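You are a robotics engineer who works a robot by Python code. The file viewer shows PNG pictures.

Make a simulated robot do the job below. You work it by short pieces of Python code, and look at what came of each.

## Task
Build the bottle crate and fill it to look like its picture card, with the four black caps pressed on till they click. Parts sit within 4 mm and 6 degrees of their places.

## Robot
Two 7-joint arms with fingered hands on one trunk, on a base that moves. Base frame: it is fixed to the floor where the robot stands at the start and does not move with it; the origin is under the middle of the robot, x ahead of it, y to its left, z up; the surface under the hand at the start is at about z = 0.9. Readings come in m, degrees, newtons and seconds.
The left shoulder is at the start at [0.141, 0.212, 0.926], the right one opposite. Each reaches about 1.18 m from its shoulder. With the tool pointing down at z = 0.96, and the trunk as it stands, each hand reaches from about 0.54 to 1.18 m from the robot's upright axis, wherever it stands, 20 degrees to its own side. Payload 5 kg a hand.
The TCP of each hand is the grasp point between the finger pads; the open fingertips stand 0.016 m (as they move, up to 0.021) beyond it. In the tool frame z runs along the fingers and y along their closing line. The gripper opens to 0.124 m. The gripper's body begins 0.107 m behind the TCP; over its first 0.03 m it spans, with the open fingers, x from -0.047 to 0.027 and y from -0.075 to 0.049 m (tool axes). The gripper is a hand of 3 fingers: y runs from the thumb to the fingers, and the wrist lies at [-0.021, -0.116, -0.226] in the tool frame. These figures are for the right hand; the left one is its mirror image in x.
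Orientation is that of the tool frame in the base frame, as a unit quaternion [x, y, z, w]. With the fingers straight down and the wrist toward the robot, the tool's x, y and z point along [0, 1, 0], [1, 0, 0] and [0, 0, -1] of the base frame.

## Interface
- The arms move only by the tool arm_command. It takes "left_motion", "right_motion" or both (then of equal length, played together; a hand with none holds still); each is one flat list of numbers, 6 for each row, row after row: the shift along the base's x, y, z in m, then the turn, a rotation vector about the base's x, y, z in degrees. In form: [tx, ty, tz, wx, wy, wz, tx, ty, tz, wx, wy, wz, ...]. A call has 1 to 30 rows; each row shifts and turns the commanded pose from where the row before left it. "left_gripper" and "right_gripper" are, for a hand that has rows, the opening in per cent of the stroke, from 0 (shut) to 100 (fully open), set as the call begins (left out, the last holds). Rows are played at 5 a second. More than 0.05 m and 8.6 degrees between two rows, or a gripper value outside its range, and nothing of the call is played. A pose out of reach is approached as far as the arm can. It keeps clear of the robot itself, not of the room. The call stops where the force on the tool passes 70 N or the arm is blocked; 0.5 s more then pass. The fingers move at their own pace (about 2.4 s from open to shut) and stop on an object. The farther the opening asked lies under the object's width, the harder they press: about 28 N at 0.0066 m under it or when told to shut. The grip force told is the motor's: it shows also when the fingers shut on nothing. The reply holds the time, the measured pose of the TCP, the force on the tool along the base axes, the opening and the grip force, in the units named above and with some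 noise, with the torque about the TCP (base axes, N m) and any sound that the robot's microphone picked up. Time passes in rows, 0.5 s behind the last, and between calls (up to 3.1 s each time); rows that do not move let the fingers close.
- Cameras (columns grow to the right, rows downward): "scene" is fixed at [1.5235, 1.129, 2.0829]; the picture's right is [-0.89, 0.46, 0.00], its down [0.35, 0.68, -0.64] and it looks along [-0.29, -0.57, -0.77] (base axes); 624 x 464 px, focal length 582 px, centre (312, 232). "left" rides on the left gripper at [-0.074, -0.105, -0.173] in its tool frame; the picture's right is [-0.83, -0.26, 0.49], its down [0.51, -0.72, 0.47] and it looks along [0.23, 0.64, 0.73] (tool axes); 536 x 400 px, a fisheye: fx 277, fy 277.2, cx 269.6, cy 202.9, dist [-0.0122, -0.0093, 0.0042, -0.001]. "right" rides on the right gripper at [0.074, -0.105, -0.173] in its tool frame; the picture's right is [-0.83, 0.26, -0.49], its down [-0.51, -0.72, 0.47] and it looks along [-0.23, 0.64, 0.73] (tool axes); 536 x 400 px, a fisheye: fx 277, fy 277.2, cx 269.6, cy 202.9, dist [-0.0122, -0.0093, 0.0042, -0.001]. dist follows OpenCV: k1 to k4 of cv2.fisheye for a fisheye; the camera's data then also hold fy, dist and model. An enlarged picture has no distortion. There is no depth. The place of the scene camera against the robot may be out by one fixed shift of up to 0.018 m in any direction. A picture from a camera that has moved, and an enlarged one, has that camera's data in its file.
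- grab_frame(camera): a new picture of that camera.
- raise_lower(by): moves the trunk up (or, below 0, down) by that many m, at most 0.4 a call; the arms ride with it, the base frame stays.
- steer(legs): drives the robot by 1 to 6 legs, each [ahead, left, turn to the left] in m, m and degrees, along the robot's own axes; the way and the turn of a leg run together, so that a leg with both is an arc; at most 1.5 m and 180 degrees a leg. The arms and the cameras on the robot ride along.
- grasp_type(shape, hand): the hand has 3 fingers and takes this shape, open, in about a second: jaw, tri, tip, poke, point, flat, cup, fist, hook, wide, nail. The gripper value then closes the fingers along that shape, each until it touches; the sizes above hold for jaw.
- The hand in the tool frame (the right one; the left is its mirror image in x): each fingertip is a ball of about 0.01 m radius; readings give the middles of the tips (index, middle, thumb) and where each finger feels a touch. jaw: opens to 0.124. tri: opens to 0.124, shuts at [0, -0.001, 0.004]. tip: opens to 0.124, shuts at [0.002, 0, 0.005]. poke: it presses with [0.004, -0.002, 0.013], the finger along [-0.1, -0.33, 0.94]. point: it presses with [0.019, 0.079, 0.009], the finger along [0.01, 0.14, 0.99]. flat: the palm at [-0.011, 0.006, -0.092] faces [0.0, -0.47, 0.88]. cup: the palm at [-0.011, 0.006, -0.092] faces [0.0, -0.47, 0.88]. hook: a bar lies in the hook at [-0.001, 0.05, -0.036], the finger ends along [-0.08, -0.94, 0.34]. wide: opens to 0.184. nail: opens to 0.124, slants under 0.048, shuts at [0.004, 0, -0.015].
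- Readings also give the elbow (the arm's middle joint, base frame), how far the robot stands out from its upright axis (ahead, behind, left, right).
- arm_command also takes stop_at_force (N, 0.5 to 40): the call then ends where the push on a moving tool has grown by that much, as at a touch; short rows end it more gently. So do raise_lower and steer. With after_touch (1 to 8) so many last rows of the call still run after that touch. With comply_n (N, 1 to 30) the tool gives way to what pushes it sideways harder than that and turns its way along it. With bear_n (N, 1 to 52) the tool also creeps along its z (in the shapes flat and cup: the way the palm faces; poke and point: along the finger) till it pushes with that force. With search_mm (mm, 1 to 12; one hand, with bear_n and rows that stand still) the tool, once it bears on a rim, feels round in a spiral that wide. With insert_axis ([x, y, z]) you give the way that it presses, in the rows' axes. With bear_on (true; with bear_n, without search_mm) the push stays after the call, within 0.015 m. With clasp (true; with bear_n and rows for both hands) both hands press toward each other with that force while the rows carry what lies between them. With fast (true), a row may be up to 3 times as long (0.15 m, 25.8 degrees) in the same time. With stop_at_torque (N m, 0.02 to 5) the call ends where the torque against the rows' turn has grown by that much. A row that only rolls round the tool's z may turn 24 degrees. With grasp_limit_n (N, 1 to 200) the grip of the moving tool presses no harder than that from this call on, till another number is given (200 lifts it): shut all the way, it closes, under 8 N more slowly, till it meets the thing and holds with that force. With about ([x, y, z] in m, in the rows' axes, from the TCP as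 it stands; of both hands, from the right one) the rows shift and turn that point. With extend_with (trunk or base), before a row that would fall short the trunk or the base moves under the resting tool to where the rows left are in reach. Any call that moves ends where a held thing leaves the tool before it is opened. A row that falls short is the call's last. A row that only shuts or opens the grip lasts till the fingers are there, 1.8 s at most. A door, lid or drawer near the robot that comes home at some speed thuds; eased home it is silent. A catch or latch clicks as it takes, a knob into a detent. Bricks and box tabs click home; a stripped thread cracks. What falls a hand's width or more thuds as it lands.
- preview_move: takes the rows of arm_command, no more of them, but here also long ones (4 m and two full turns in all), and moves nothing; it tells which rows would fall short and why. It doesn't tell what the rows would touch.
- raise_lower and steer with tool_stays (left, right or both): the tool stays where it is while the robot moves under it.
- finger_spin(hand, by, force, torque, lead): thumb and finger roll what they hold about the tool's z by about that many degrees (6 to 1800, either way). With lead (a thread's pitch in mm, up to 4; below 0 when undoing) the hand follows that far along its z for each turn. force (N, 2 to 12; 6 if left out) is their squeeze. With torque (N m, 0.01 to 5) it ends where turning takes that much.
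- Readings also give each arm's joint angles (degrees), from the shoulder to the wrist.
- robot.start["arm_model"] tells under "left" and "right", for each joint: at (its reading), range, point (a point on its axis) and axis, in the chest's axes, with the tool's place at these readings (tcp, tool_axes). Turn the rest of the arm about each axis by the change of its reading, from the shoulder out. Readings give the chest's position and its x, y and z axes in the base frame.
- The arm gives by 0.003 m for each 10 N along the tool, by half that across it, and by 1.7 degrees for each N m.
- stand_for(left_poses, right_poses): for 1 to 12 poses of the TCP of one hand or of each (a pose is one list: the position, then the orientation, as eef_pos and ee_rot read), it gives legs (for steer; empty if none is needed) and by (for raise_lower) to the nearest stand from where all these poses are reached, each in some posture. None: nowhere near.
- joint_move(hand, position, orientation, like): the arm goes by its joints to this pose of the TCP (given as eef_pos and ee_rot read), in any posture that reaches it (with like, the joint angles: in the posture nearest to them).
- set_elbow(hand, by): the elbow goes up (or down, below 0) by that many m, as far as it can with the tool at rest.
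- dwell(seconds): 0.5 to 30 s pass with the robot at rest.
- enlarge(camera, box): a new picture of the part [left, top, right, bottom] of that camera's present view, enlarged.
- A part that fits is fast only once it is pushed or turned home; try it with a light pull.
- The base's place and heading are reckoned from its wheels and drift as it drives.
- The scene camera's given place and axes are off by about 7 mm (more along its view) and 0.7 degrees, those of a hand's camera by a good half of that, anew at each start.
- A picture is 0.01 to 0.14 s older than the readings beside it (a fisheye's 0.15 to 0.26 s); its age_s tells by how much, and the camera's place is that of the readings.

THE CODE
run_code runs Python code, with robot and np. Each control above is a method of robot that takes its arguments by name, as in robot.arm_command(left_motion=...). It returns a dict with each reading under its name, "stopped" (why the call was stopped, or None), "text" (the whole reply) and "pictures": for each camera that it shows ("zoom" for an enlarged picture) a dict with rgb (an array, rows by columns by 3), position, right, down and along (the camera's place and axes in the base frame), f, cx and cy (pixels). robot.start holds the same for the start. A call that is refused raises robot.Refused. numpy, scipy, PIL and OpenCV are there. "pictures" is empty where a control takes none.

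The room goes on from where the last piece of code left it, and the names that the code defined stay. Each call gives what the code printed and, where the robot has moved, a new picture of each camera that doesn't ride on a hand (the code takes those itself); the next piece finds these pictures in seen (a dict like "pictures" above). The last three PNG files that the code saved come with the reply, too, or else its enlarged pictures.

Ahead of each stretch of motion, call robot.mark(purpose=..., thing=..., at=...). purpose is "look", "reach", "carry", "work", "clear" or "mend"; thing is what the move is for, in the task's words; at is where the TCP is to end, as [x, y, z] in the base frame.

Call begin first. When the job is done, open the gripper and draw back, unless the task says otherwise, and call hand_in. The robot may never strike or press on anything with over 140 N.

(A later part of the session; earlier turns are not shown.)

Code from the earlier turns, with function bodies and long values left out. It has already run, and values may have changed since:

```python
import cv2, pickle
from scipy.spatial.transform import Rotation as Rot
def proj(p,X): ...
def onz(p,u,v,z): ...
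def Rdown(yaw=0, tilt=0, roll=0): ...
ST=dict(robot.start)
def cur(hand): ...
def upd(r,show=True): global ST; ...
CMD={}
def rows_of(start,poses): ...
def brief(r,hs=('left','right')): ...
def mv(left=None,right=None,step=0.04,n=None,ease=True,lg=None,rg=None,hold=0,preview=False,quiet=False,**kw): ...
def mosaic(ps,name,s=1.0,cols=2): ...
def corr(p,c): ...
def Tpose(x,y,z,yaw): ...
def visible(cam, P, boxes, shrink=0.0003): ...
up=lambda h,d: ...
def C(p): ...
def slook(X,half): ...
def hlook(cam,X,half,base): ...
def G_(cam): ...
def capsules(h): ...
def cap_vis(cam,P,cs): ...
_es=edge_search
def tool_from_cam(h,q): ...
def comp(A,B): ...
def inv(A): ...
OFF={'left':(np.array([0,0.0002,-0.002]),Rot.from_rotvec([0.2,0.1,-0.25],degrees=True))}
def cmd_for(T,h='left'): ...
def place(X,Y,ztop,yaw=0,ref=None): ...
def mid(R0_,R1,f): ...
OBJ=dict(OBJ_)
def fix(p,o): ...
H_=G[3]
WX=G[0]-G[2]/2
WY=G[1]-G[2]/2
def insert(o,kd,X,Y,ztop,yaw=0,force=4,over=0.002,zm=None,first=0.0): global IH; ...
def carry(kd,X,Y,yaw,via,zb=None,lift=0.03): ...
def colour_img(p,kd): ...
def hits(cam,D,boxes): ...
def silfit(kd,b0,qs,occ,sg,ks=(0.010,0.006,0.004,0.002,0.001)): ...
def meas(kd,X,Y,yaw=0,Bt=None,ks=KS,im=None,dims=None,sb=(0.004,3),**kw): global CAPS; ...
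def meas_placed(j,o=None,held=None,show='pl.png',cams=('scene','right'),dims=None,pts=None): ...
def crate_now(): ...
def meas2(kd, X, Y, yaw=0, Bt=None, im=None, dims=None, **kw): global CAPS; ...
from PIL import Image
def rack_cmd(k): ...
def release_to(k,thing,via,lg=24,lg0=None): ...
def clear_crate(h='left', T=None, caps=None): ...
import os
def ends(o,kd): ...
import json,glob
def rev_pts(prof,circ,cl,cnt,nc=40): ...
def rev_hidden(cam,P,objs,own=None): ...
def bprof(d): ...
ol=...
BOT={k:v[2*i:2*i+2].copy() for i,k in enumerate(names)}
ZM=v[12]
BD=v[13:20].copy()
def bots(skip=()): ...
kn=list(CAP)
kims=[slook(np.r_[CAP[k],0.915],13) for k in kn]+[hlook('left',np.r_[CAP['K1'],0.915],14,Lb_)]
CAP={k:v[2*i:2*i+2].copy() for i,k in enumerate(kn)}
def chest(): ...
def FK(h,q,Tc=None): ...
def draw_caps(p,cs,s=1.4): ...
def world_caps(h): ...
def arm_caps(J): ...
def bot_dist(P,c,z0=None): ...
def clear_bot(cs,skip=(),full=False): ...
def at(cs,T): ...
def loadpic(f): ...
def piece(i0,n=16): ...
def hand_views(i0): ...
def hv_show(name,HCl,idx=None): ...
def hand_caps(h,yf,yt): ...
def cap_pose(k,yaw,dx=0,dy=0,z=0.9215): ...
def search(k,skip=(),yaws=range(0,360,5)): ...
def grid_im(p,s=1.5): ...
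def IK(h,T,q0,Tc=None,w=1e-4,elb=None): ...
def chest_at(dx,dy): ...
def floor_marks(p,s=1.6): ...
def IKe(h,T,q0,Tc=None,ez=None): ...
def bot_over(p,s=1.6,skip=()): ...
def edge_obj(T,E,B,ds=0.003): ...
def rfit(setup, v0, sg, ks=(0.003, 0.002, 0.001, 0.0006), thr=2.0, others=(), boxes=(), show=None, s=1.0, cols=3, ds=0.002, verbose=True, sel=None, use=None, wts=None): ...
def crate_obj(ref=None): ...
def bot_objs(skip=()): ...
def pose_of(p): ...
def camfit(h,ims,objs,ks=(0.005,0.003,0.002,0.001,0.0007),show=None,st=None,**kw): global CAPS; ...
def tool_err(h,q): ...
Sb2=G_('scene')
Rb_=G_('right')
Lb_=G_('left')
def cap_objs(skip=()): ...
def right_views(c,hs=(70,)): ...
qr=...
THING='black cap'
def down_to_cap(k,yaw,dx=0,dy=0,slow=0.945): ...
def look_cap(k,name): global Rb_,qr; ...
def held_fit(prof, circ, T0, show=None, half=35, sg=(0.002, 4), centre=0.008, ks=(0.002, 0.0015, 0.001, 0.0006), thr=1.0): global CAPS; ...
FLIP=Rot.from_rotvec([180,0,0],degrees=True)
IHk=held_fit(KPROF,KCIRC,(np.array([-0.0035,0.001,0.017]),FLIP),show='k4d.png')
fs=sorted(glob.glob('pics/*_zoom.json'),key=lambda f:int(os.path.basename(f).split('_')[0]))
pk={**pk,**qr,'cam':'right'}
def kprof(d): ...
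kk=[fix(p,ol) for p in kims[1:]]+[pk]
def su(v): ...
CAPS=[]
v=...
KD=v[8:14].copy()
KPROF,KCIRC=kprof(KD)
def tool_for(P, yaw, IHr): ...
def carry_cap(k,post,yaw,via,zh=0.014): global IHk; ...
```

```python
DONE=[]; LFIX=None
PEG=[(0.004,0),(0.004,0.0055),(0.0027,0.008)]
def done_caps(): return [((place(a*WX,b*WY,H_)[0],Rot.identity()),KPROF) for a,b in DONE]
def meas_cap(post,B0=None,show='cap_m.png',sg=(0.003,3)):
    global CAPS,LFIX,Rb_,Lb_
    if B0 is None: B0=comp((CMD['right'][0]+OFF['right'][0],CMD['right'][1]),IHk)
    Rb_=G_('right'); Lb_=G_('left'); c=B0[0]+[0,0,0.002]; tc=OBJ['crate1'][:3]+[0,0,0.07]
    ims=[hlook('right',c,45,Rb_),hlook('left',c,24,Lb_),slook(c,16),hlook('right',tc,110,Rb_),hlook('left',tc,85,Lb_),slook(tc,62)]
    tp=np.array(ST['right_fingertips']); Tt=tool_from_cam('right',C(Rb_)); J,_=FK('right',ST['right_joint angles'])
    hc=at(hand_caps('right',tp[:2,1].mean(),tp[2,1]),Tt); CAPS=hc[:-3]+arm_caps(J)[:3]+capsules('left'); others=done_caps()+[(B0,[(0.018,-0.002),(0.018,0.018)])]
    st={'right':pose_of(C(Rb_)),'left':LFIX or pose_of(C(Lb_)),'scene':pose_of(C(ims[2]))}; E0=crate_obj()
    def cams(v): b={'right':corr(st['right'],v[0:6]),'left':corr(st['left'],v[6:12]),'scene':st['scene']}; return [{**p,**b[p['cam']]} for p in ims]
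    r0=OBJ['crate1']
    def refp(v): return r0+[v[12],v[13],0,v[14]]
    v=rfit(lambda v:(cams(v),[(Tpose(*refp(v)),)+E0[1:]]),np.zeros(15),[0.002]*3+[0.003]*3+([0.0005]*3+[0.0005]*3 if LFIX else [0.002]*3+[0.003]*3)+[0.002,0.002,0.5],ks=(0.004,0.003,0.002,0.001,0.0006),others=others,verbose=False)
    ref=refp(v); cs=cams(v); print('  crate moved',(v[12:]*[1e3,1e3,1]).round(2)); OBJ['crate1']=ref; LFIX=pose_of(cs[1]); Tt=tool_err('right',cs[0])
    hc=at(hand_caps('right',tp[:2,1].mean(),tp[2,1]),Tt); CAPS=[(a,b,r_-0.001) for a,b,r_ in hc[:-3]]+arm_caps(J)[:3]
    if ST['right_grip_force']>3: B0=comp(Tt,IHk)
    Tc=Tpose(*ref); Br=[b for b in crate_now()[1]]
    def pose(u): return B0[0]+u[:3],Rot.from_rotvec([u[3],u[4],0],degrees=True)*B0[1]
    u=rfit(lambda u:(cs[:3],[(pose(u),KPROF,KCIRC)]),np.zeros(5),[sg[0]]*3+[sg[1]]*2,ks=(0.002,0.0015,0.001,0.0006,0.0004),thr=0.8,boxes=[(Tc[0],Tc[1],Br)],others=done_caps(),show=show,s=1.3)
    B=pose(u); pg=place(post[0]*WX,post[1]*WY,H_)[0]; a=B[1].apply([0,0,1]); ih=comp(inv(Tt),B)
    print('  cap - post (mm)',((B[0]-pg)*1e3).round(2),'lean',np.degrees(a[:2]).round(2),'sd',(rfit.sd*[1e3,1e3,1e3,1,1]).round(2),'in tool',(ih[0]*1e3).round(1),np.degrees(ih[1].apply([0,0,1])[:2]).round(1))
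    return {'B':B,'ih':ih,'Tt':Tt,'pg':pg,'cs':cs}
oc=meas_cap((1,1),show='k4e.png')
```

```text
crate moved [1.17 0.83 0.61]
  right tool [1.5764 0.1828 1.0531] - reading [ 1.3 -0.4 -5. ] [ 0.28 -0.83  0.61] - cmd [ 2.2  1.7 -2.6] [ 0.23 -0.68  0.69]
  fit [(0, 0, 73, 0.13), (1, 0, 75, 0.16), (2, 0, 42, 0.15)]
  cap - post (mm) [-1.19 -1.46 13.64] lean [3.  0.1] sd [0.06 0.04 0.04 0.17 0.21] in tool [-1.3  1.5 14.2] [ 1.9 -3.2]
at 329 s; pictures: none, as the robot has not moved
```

View /workdir/runs/start0/k4e.png

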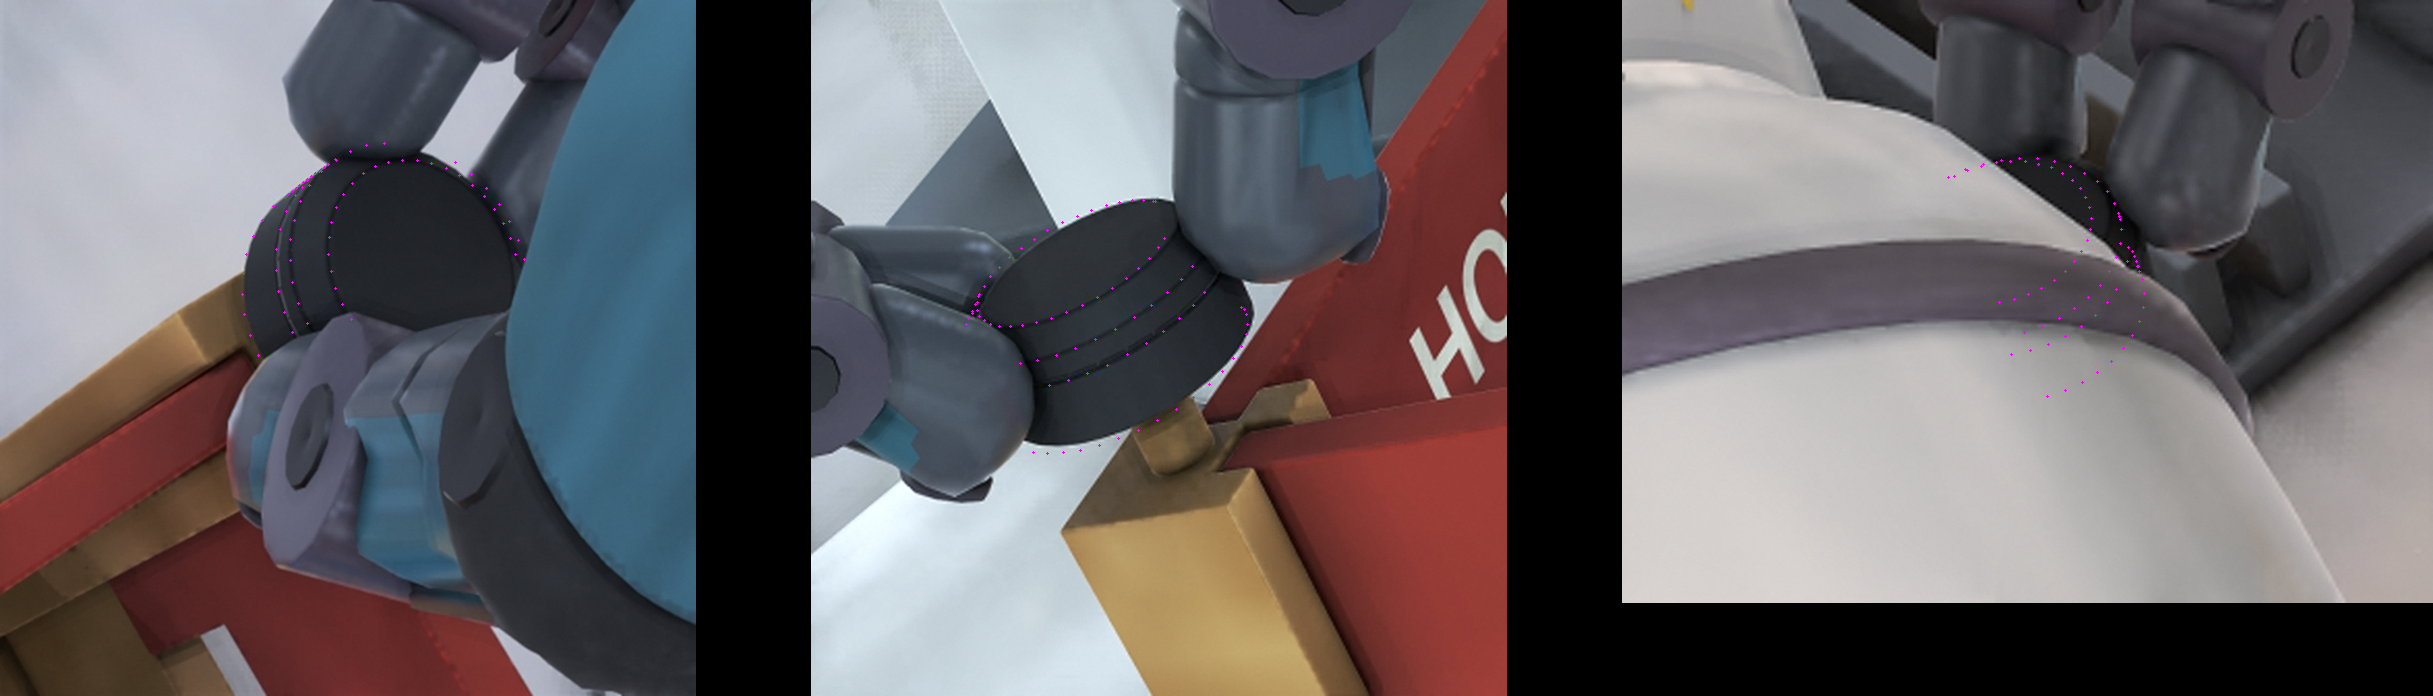

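```python
OBJ['crate1']=np.array([1.6415,0.2891,0.9025,180.883]); LFIX=None
def edge_score(cs,ob,boxes,others):
    sc=0
    for p in cs:
        t,R=ob[0]; cnt=[8,0,3,3]; Pl,Tl,V=rev_pts(ob[1],ob[2],R.inv().apply(p['position']-t),cnt); P=t+R.apply(Pl); vis=V&~rev_hidden(p['position'],P,[(ob[0],ob[1])]+list(others),0)&cap_vis(p['position'],P,CAPS)
        for t2,R2,B2 in boxes: vis&=visible(R2.inv().apply(p['position']-t2),R2.inv().apply(P-t2),B2,shrink=-0.0003)
        if vis.sum()<3: continue
        ppm=p['f']/np.linalg.norm(t-p['position']); ok,found,n,st=_es(p,P[vis],R.apply(Tl)[vis],0.0005*ppm,0.8,3); e=np.abs(((proj(p,P[vis])-found)*n).sum(1))/ppm
        sc+=(ok*np.minimum(st,8)**0.5*np.exp(-0.5*(e/0.00015)**2)).sum()
    return sc
def meas_cap(post,B0=None,show='cap_m.png',sg=(0.002,3),free=False):
    global CAPS,LFIX,Rb_,Lb_
    if B0 is None: B0=comp((CMD['right'][0]+OFF['right'][0],CMD['right'][1]),IHk)
    Rb_=G_('right'); Lb_=G_('left'); c=B0[0]+[0,0,0.001]; tc=OBJ['crate1'][:3]+[0,0,0.07]
    ims=[hlook('right',c,45,Rb_),hlook('left',c,24,Lb_),hlook('right',tc,110,Rb_),hlook('left',tc,85,Lb_)]
    tp=np.array(ST['right_fingertips']); Tt=tool_from_cam('right',C(Rb_)); J,_=FK('right',ST['right_joint angles'])
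    hc=at(hand_caps('right',tp[:2,1].mean(),tp[2,1]),Tt); CAPS=hc[:-5]+capsules('left')[:-1]; others=done_caps()+[(B0,[(0.018,-0.002),(0.018,0.018)])]
    st={'right':pose_of(C(Rb_)),'left':LFIX or pose_of(C(Lb_))}; E0=crate_obj(); free=free and LFIX is not None
    def cams(v): b={'right':corr(st['right'],v[0:6]),'left':corr(st['left'],v[6:12])}; return [{**p,**b[p['cam']]} for p in ims]
    r0=OBJ['crate1']
    def refp(v): return r0+[v[12],v[13],0,v[14]]
    v=rfit(lambda v:(cams(v),[(Tpose(*refp(v)),)+E0[1:]]),np.zeros(15),[0.002]*3+[0.003]*3+([1e-6]*6 if free else [0.002]*3+[0.003]*3)+([0.002,0.002,0.5] if free else [1e-7,1e-7,1e-5]),ks=(0.004,0.003,0.002,0.001,0.0006),others=others,verbose=False,show='cap_r.png',cols=4)
    ref=refp(v); cs=cams(v); print('  crate moved',(v[12:]*[1e3,1e3,1]).round(2),'left cam',(v[6:9]*1e3).round(1),np.degrees(v[9:12]).round(2)); OBJ['crate1']=ref; LFIX=pose_of(cs[1]); Tt=tool_err('right',cs[0])
    hc=at(hand_caps('right',tp[:2,1].mean(),tp[2,1]),Tt); CAPS=[(a,b,r_-0.001) for a,b,r_ in hc[:-5]]
    if ST['right_grip_force']>3: B0=comp(Tt,IHk)
    Tc=Tpose(*ref); bx=[(Tc[0],Tc[1],crate_now()[1])]; best=None; w=np.cross([0,0,1],cs[1]['along']); ray_=B0[0]-cs[0]['position']; ray_/=np.linalg.norm(ray_)
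    def pose(u): return B0[0]+u[:3],Rot.from_rotvec([u[3],u[4],0],degrees=True)*B0[1]
    for d in(0,-0.0012,0.0012):
        for dz in(0,0.0008):
            u=rfit(lambda u:(cs[:2],[(pose(u),KPROF,KCIRC)]),np.r_[ray_*d+[0,0,dz],0,0],[sg[0]]*3+[sg[1]]*2,ks=(0.0012,0.0008,0.0005,0.0004),thr=0.8,boxes=bx,others=done_caps(),verbose=False)
            s_=edge_score(cs[:2],(pose(u),KPROF,KCIRC),bx,done_caps())
            if best is None or s_>best[0]: best=(s_,u)
    u=rfit(lambda u:(cs[:2],[(pose(u),KPROF,KCIRC)]),best[1],[sg[0]]*3+[sg[1]]*2,ks=(0.0004,),thr=0.8,boxes=bx,others=done_caps(),show=show,s=1.5,cols=2)
    B=pose(u); pg=place(post[0]*WX,post[1]*WY,H_)[0]; a=B[1].apply([0,0,1]); ih=comp(inv(Tt),B)
    print('  score',round(best[0]),'cap - post (mm)',((B[0]-pg)*1e3).round(2),'lean',np.degrees(a[:2]).round(2),'in tool',(ih[0]*1e3).round(1),np.degrees(ih[1].apply([0,0,1])[:2]).round(1))
    return {'B':B,'ih':ih,'Tt':Tt,'pg':pg,'cs':cs}
oc=meas_cap((1,1),show='k4f.png')
```

```text
crate moved [-0. -0. -0.] left cam [ 1.   1.  -0.6] [-0.14  0.1  -0.05]
  right tool [1.5741 0.1827 1.0527] - reading [-1.  -0.5 -5.4] [ 0.27 -0.87  0.01] - cmd [-0.1  1.6 -3. ] [ 0.22 -0.71  0.09]
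  fit [(0, 0, 74, 0.1), (1, 0, 79, 0.12)]
  score 222 cap - post (mm) [-0.25 -1.3  13.27] lean [ 0.82 -0.5 ] in tool [-0.9  0.6 14.2] [ 1.1 -1.1]
at 329 s; pictures: k4f.png
```

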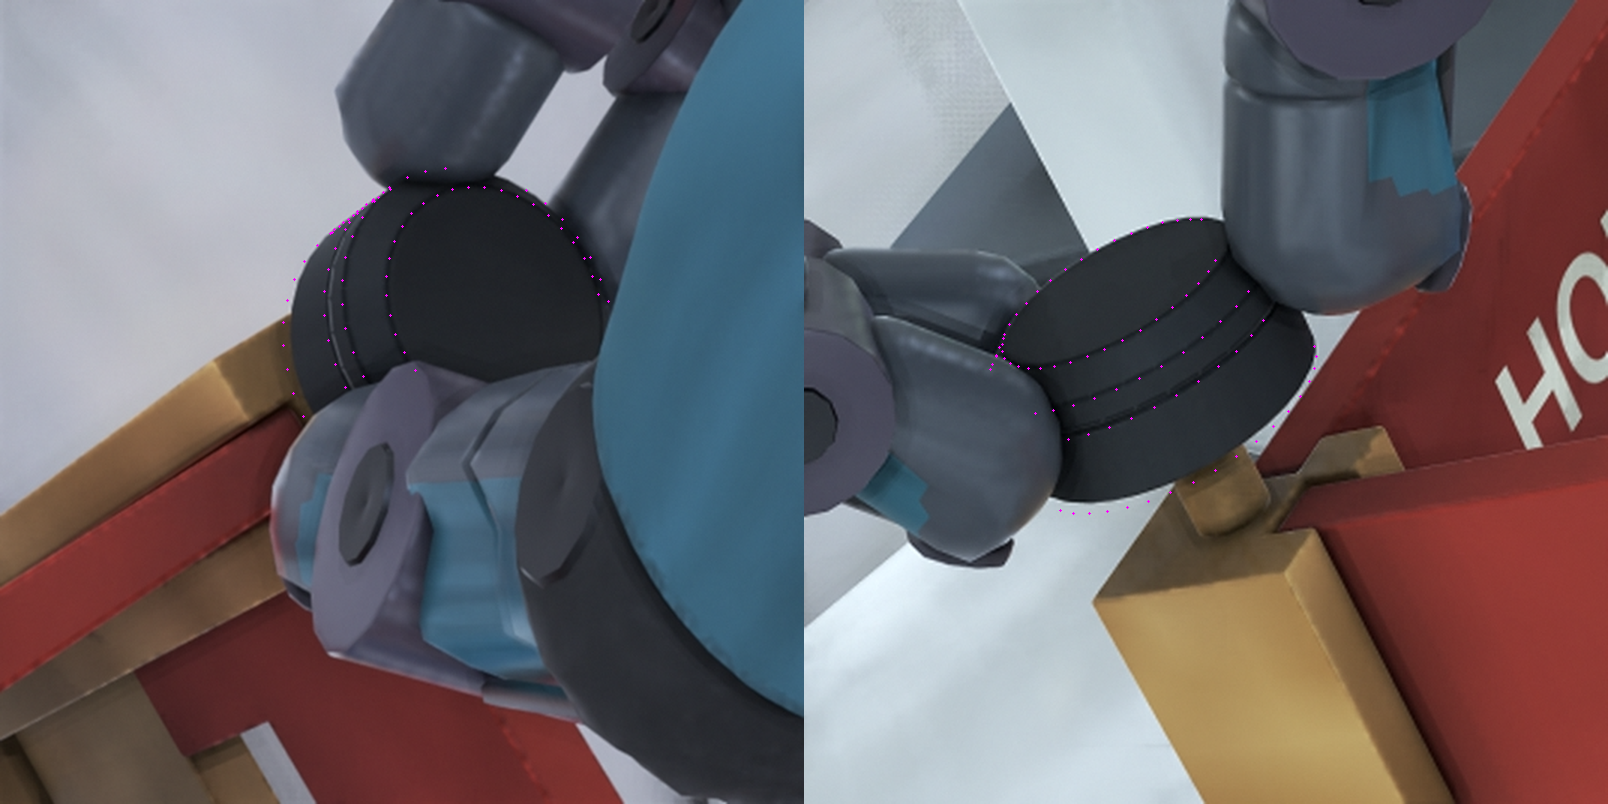

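View /workdir/runs/start0/k4f.png

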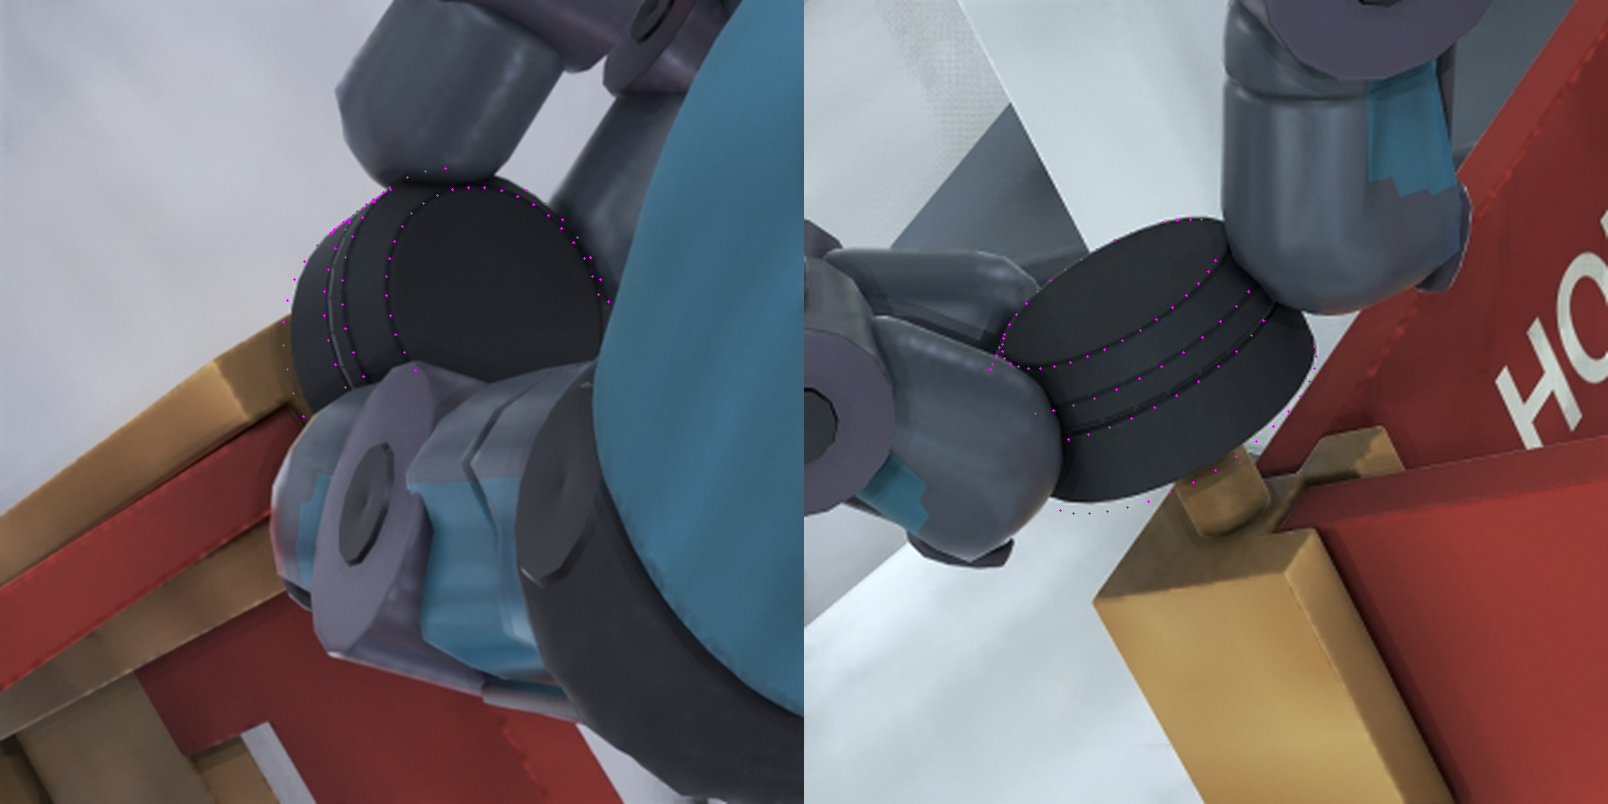

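View /workdir/runs/start0/cap_r.png

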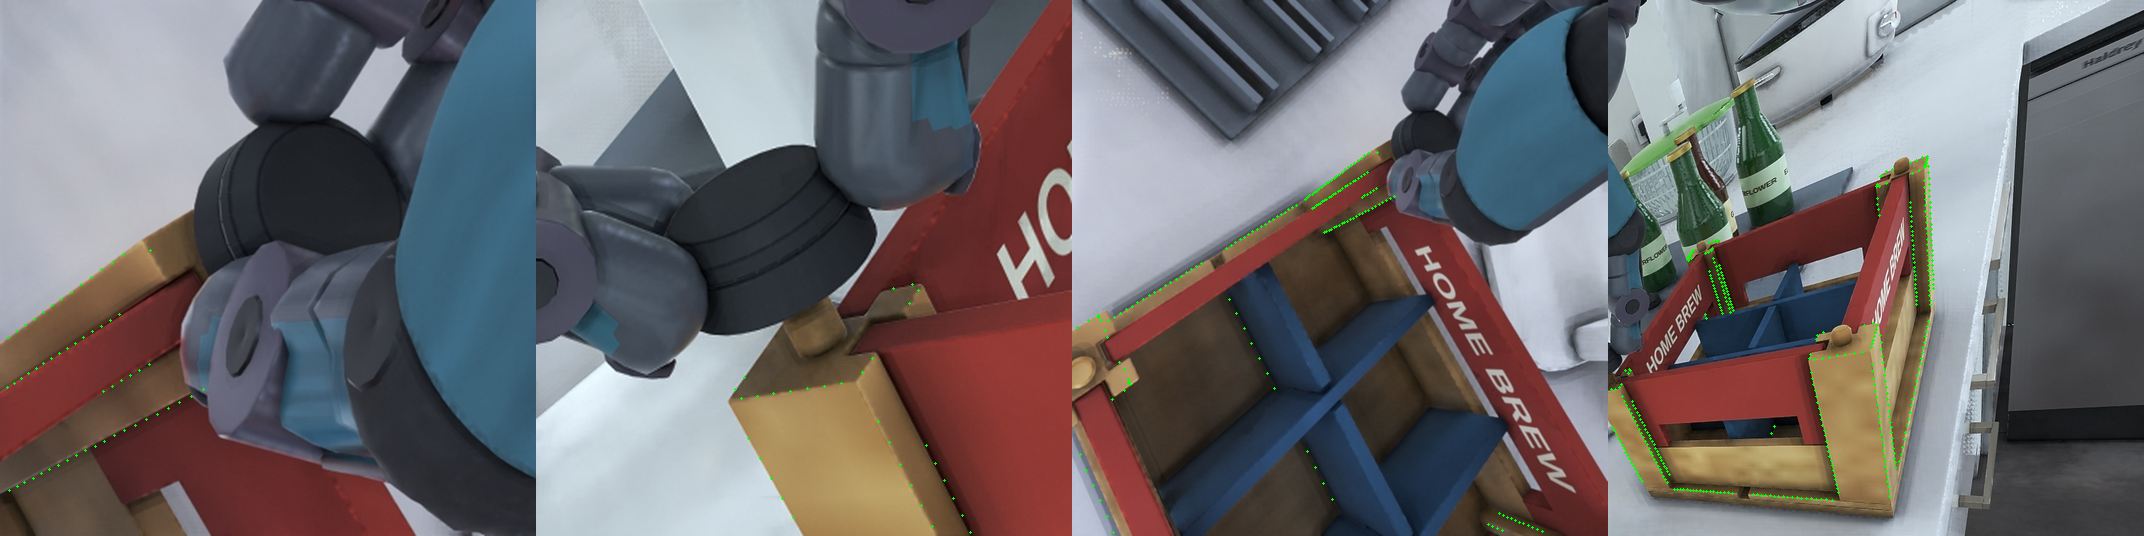

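```python
KD=KD-[0,0,0,0.001,0.001,0.001]; KPROF,KCIRC=kprof(KD); IHk=(np.array([-0.001,0.0008,0.0138]),FLIP)
oc=meas_cap((1,1),show='k4g.png')
def cap_cmd(oc,z,level=True):
    B=oc['B']; a=B[1].apply([0,0,1]); ax=np.cross(a,[0,0,1]); dR=Rot.from_rotvec(ax) if level else Rot.identity()
    P,R=CMD['right']; return oc['pg']+[0,0,z]+dR.apply(P-B[0]),dR*R
def set_cap(oc,force=4):
    z0=(oc['B'][0]-oc['pg'])[2]; zs=[z for z in(z0-0.002,0.0105) if z<z0 and z>=0.0105] or [z0]
    zs+=list(np.arange(zs[-1]-0.002,-0.003,-0.002)); ps=[cap_cmd(oc,z) for z in zs]
    robot.mark(purpose='work',thing='black cap',at=list(map(float,ps[-1][0])))
    r=upd(robot.arm_command(right_motion=rows_of(CMD['right'],ps),stop_at_force=force),False)
    CMD['right']=(np.r_[ps[-1][0][:2],cur('right')[0][2]],ps[-1][1]) if r['stopped'] else ps[-1]
    brief(r,('right',)); print('cap bottom over post (mm)',(CMD['right'][0][2]-cap_cmd(oc,0)[0][2])*1e3 if False else (CMD['right'][0][2]-ps[-1][0][2]+zs[-1])*1e3); return r
r=set_cap(oc)
```

```text
crate moved [ 0. -0.  0.] left cam [0. 0. 0.] [ 0. -0. -0.]
  right tool [1.5745 0.1828 1.0535] - reading [-0.6 -0.4 -4.6] [ 0.25 -0.7   0.03] - cmd [ 0.3  1.6 -2.2] [ 0.2  -0.55  0.11]
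  fit [(0, 0, 75, 0.08), (1, 0, 78, 0.14)]
  score 221 cap - post (mm) [-0.37 -1.37 14.32] lean [ 1.27 -0.07] in tool [-1.1  1.  13.9] [ 0.9 -1.6]
t=331.1 stopped=stopped in row 8 (right hand): the force on the tool changed by as much as was asked; the commanded pose now lies on the row's line, as far along as the tool got
 right p=[1.5755, 0.1827, 1.0442] F=[-2.3, -0.4, 2.0] T=[0.03, -0.02, -0.01] w=0.0212 g=19.5 q=[66.7, 14.3, -67.2, 106.7, 37.4, -83.7, 43.5] elb=[1.7468, 0.6775, 1.1325]
  * right_touch: [[0.006, 0.0139, 0.0054], [-0.0116, 0.014, 0.0057], [-0.0001, -0.013, 0.005]]
  * right joints allow a turn about the tool's z of: [50.0, -210.0]
  * stopped in row 8 (right hand): the force on the tool changed by as much as was asked; the commanded pose now lies on the row's line, as far along as the tool got
cap bottom over post (mm) 2.767182422451832
at 331 s; pictures: scene, k4g.png
```

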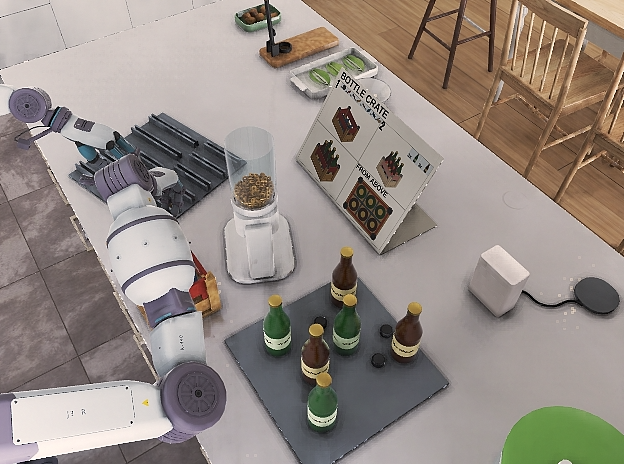

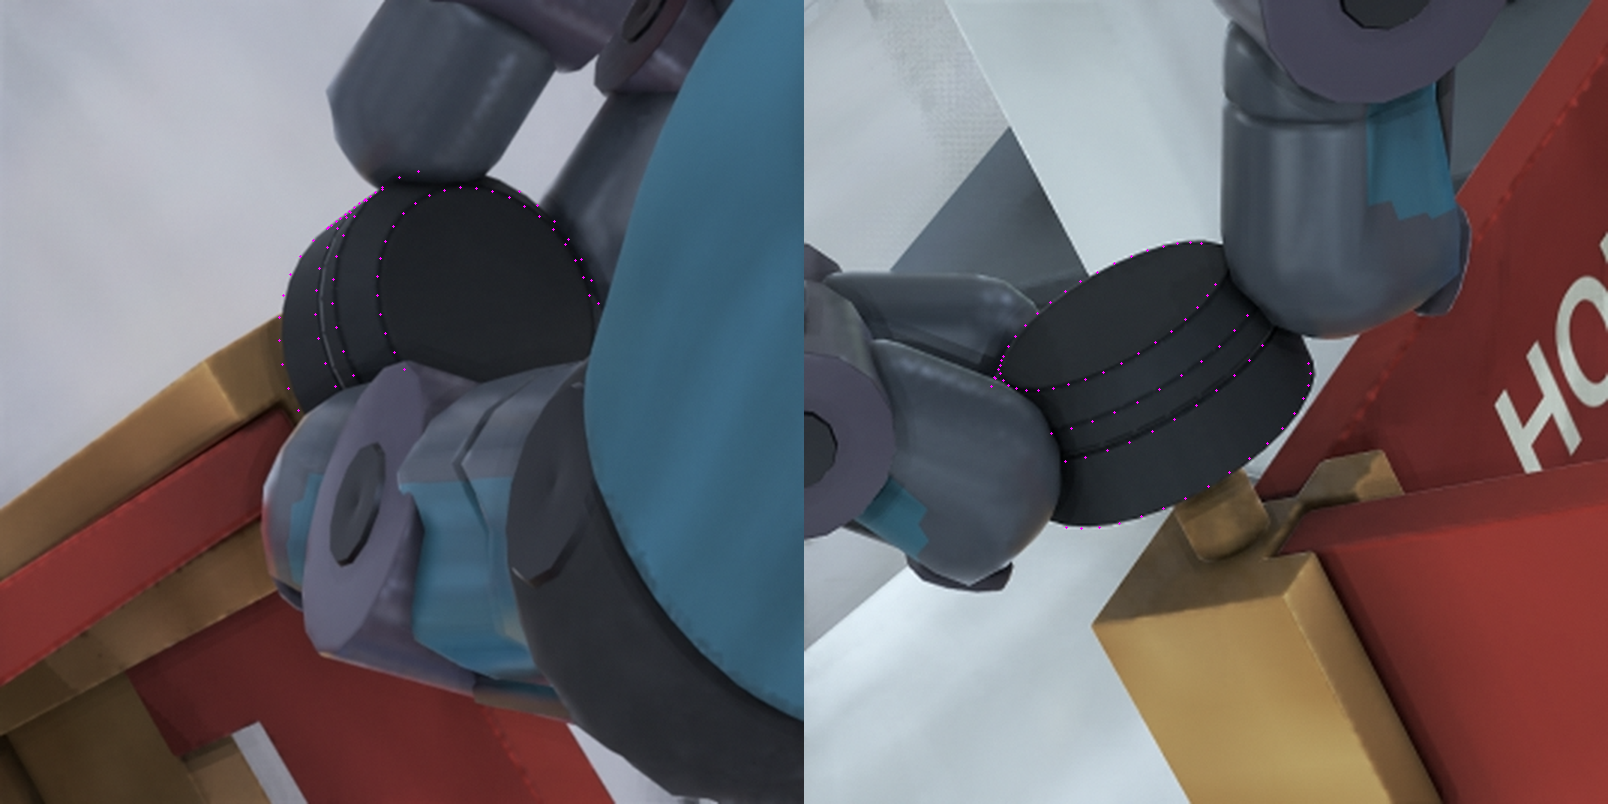

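```python
IHk=oc['ih']; oc=meas_cap((1,1),show='k4h.png',free=True)
```

```text
crate moved [-0.08  0.19 -0.  ] left cam [0. 0. 0.] [-0.  0.  0.]
  right tool [1.5772 0.184  1.0385] - reading [ 1.7  1.3 -5.7] [-0.07  0.58  0.14] - cmd [ 3.   1.5 -5.7] [-0.22  0.68  0.11]
  fit [(0, 0, 72, 0.1), (1, 0, 22, 0.1)]
  score 152 cap - post (mm) [ 1.38 -0.25 -1.44] lean [ 1.02 -0.71] in tool [-1.8  1.8 14.6] [ 1.8 -0.7]
at 331 s; pictures: k4h.png
```

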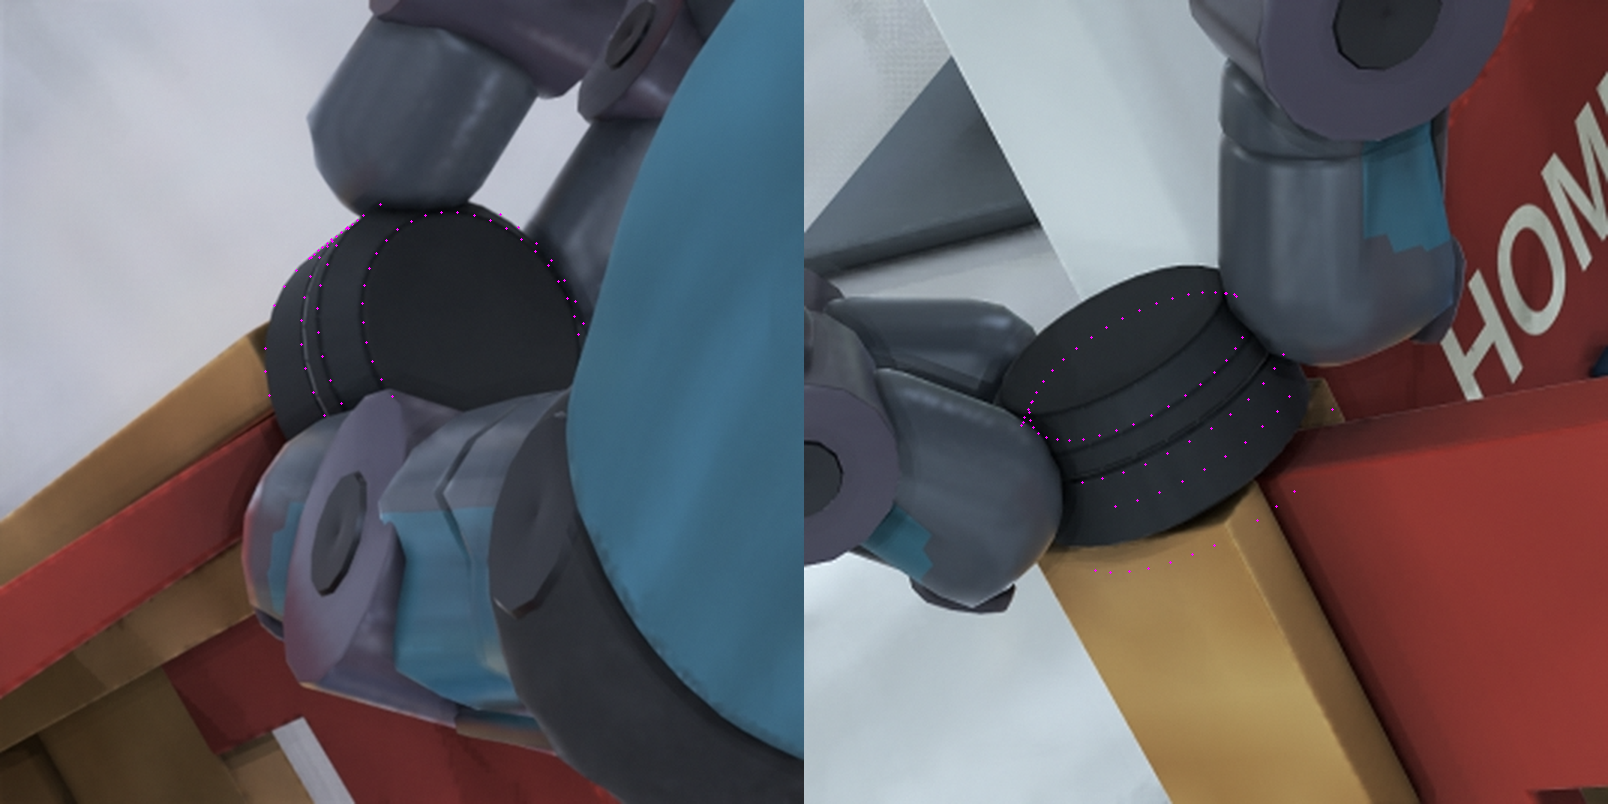

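View /workdir/runs/start0/k4h.png

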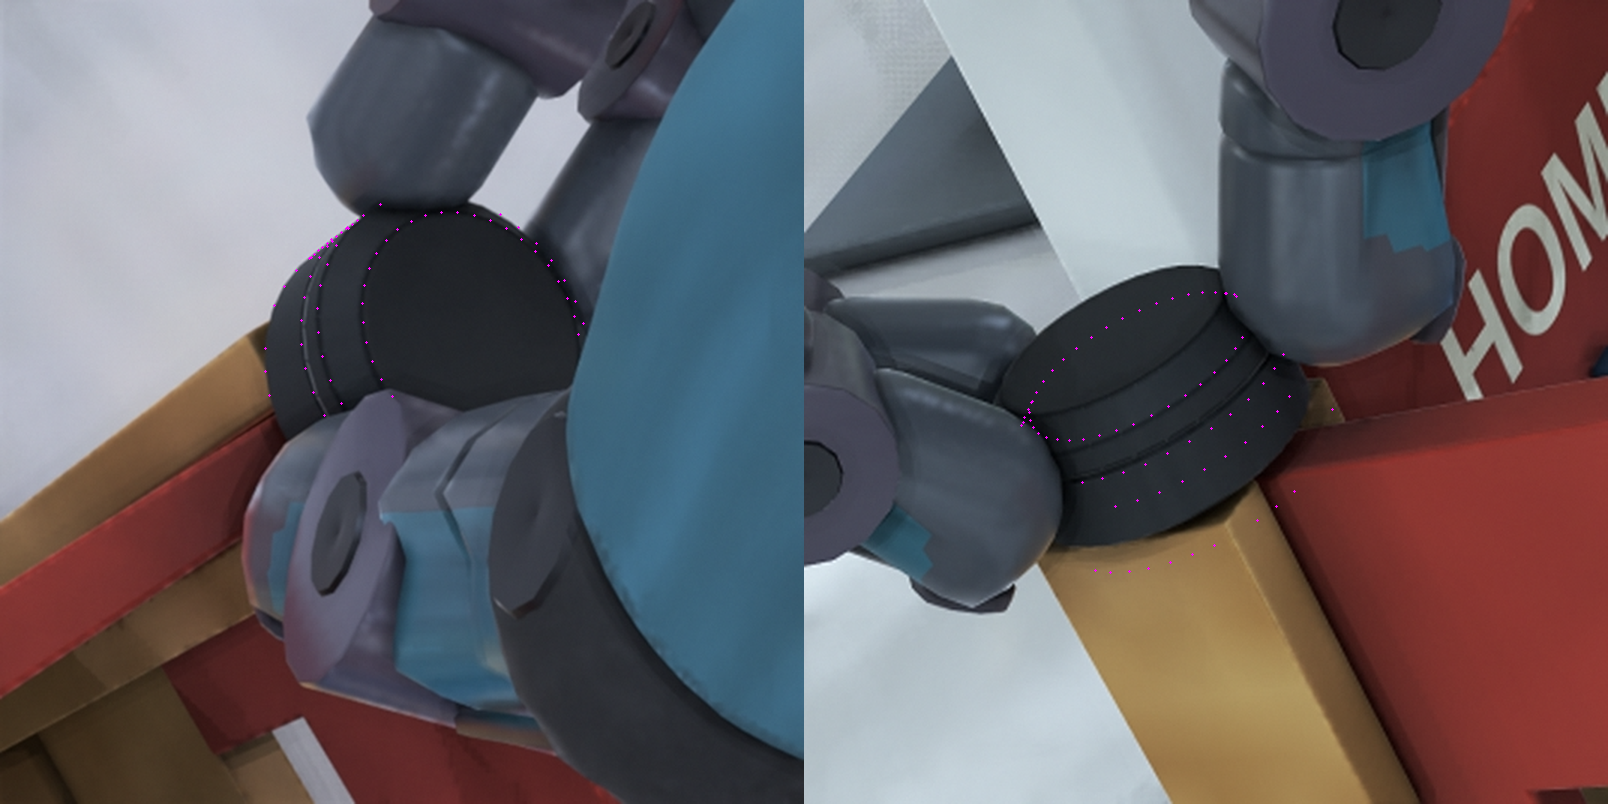

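```python
def press(d=0.010,force=22,step=0.001,**kw):
    n=int(round(d/step)); P,R=CMD['right']; robot.mark(purpose='work',thing='black cap',at=list(map(float,P-[0,0,0.002])))
    r=upd(robot.arm_command(right_motion=[0,0,-step,0,0,0]*n,stop_at_force=force,**kw),False)
    CMD['right']=(np.r_[P[:2],cur('right')[0][2]],R) if r['stopped'] else (P-[0,0,d],R); brief(r,('right',)); return r
r=press(0.009,22,grasp_limit_n=28)
```

```text
t=333.1 stopped=None
 right p=[1.5757, 0.1836, 1.0418] F=[-1.5, 0.9, 14.7] T=[-0.01, 0.01, -0.04] w=0.0201 g=28.2 q=[66.4, 14.3, -67.2, 106.5, 37.1, -83.3, 43.5] elb=[1.7497, 0.6769, 1.1331]
  * right_touch: [[0.0046, 0.0136, 0.0044], [-0.0118, 0.0147, 0.0041], [0.0011, -0.0135, 0.0042]]
  * right joints allow a turn about the tool's z of: [50.0, -210.0]
  * heard: snap
at 333 s; pictures: scene
```

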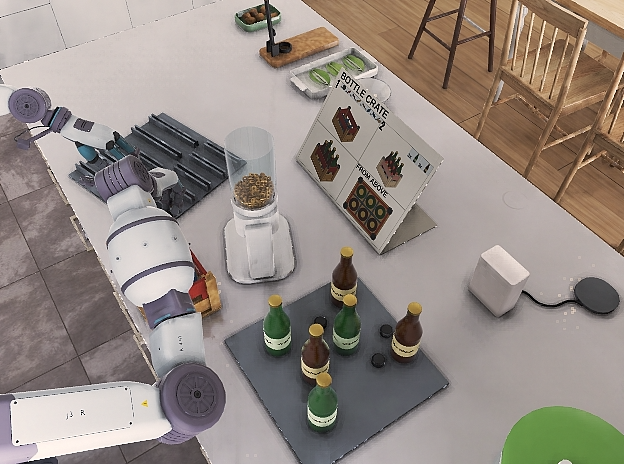

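```python
def pull(extra=0.0015):
    P,R=CMD['right']; dz=cur('right')[0][2]-P[2]+extra
    robot.mark(purpose='work',thing='black cap',at=list(map(float,P+[0,0,dz])))
    return mv(right=(P+[0,0,dz],R),n=2,hold=2)
p_before=hlook('left',oc['pg']+[0,0,0.004],24,Lb_)
r=pull()
p_after=hlook('left',oc['pg']+[0,0,0.004],24,Lb_)
def show_seat(post,ps,name):
    CAPS_=CAPS; pg=place(post[0]*WX,post[1]*WY,H_)[0]; outs=[]
    for p in ps:
        q={**p,**LFIX} if p['cam']=='left' else C(p); s=1.4; im=np.array(Image.fromarray(p['rgb']).resize((int(p['rgb'].shape[1]*s),int(p['rgb'].shape[0]*s)),Image.LANCZOS))
        Pl,Tl,V=rev_pts(KPROF,KCIRC,q['position']-pg,[8,0,3,3]); P=Pl+pg; V=V&~rev_hidden(q['position'],P,[((pg,Rot.identity()),KPROF)],0)
        for a,b in proj(q,P[V])*s-0.5: cv2.circle(im,(int(round(a)),int(round(b))),1,(255,0,255),-1)
        outs.append(im)
    mosaic(outs,name,1,len(outs))
show_seat((1,1),[p_before,p_after],'k4i.png')
```

```text
t=334.0 stopped=None
 right p=[1.5763, 0.182, 1.0444] F=[-0.1, 0.3, 0.9] T=[0.04, -0.05, -0.01] w=0.0197 g=28.1 q=[66.6, 14.2, -67.1, 106.6, 37.4, -83.8, 43.5] elb=[1.748, 0.6767, 1.1313]
  * left_mean force: [0.07, 0.0, 0.09]
  * right_mean force: [-0.61, 0.16, 1.07]
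  * right_touch: [[0.0055, 0.0156, 0.0051], [-0.0113, 0.0143, 0.0038], [-0.0002, -0.0126, 0.0046]]
  * right joints allow a turn about the tool's z of: [50.0, -210.0]
at 334 s; pictures: scene, k4i.png
```

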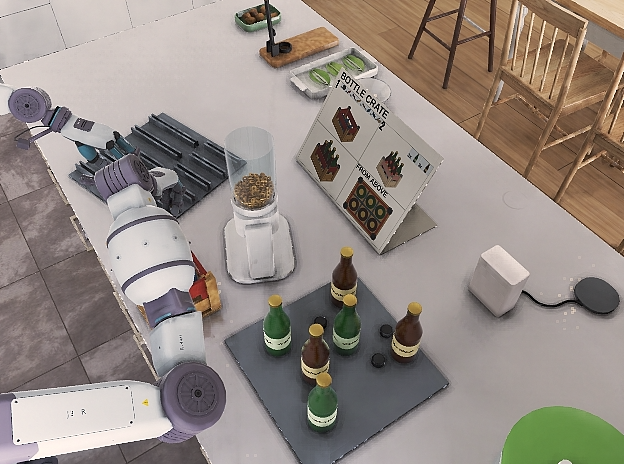

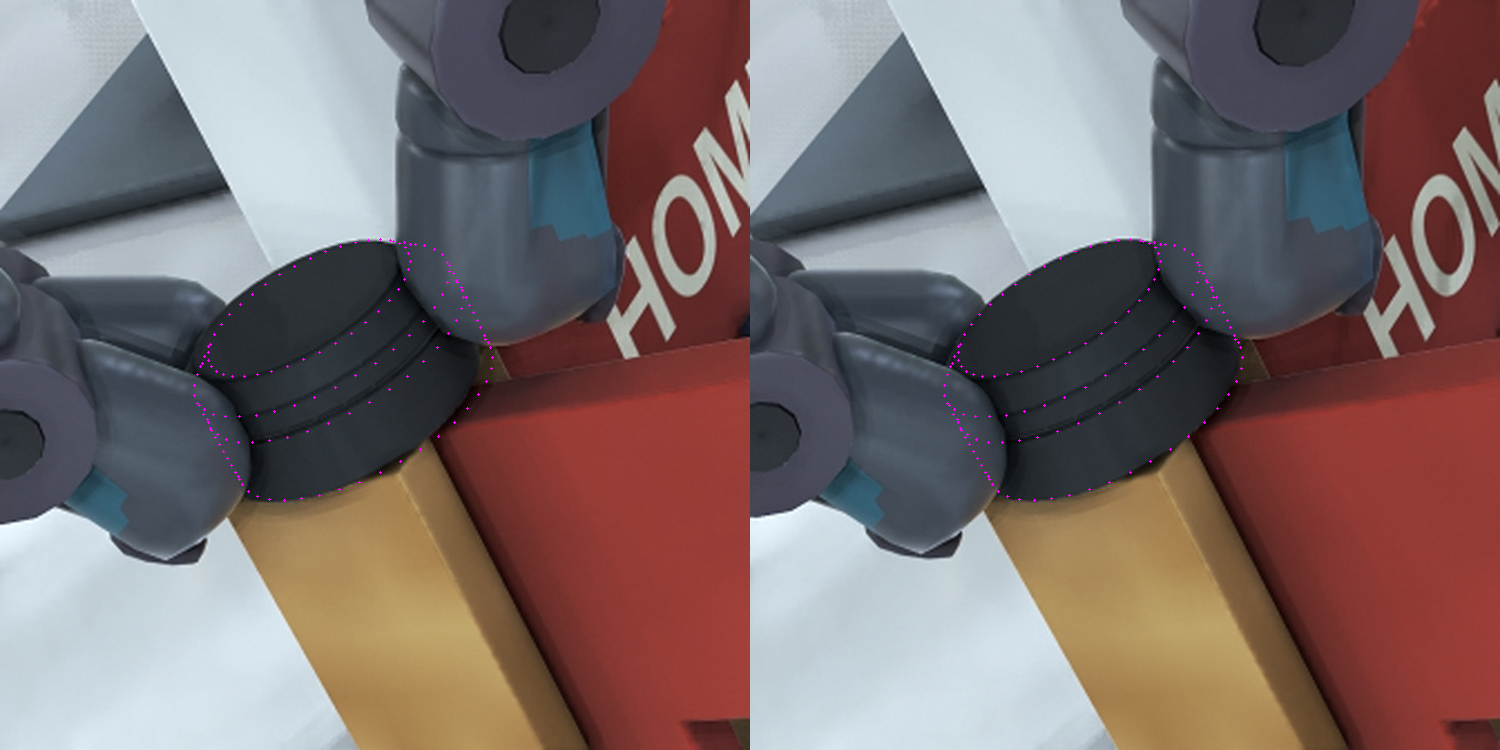

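```python
r=mv(right=up('right',[0,0,0.0025]),n=1,hold=2)
show_seat((1,1),[hlook('left',oc['pg']+[0,0,0.004],24,Lb_)],'k4j.png')
```

```text
t=334.7 stopped=None
 right p=[1.5764, 0.1816, 1.0444] F=[0.6, 0.3, -4.2] T=[0.03, -0.07, -0.05] w=0.0197 g=28.0 q=[66.6, 14.1, -67.1, 106.7, 37.4, -84.0, 43.6] elb=[1.7477, 0.6781, 1.1331]
  * left_mean force: [-0.2, 0.07, -0.15]
  * right_mean force: [0.54, 0.7, -4.3]
  * right_touch: [[0.0045, 0.0151, 0.0053], [-0.0111, 0.0136, 0.0046], [-0.0007, -0.0133, 0.0061]]
  * right joints allow a turn about the tool's z of: [50.0, -210.0]
at 335 s; pictures: scene, k4j.png
```

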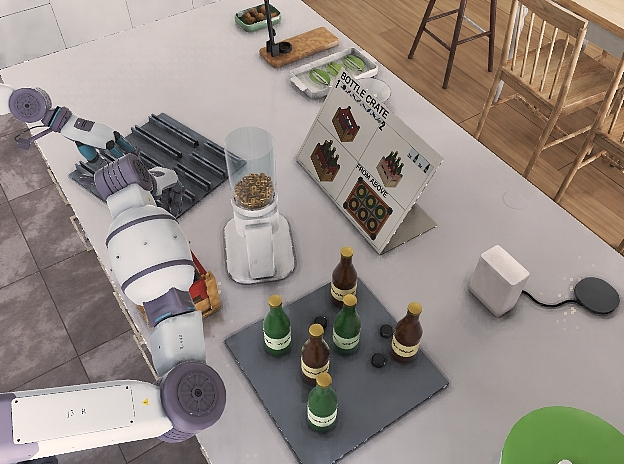

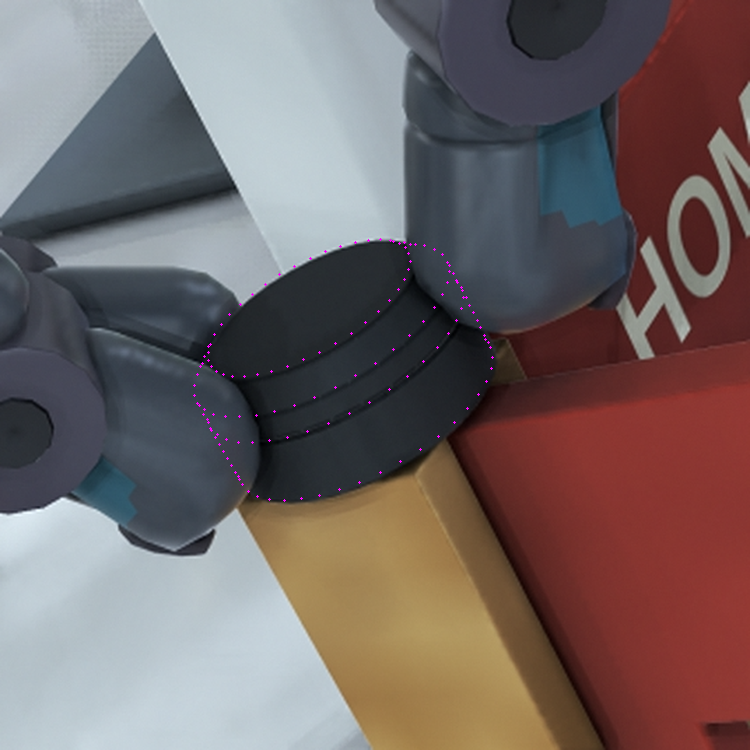

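```python
DONE.append((1,1))
print('mat corners',[onz(C(Sb2),u,v_,ZM).round(3) for u,v_ in((224,342),(448,384),(300,463))])
HB=BD[6]
def bot_pose(k,yaw,z0=None):
    R=Rdown(yaw); return np.r_[BOT[k],(ZM if z0 is None else z0)+HB-0.012]+R.apply([0.002,-0.0015,0]),R
def goto_bottle(k,yaw,via,thing,rg=36):
    global THING
    THING=thing; Tk=cmd_for(bot_pose(k,yaw),'right'); P0,R0_=CMD['right']
    robot.mark(purpose='reach',thing=thing,at=list(map(float,Tk[0])))
    w=[(np.array(p),mid(R0_,Tk[1],f)) for p,f in via(P0,Tk[0])]+[(Tk[0]+[0,0,0.055],Tk[1]),(Tk[0]+[0,0,0.03],Tk[1]),Tk]
    return mv(right=w,rg=rg,step=0.033)
robot.mark(purpose='clear',thing='black cap',at=list(map(float,CMD['right'][0]+[0,0,0.05])))
r=mv(right=up('right',[0,0,-0.002]),n=1,rg=33,hold=2)
r=goto_bottle('G2',200,lambda P0,Pt:[(P0+[0,0,0.04],0),((1.575,0.30,1.12),0.2),((1.55,0.52,1.15),0.7),((1.43,0.63,1.15),1.0)],'green bottle')
```

```text
mat corners [array([1.597, 0.49 , 0.906]), array([1.241, 0.847, 0.906]), array([1.6  , 0.81 , 0.906])]
t=335.8 stopped=None
 right p=[1.5774, 0.181, 1.0426] F=[0.1, 1.0, -0.9] T=[0.01, -0.01, -0.06] w=0.035 g=0.0 q=[66.5, 14.2, -67.1, 106.7, 37.2, -83.8, 43.5] elb=[1.7469, 0.6733, 1.1328]
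  * left_mean force: [0.09, -0.07, -0.35]
  * right_mean force: [-0.4, 0.34, -0.35]
  * right joints allow a turn about the tool's z of: [50.0, -210.0]
t=340.6 stopped=None
 right p=[1.3742, 0.6425, 1.0808] F=[0.6, -0.1, 0.6] T=[-0.02, 0.03, -0.02] w=0.0437 g=0.0 q=[65.0, 46.0, -47.8, 92.2, 57.3, -70.1, 15.0] elb=[1.8458, 0.9169, 1.1967]
  * right joints allow a turn about the tool's z of: [160.0, -170.0]
at 341 s; pictures: scene
```

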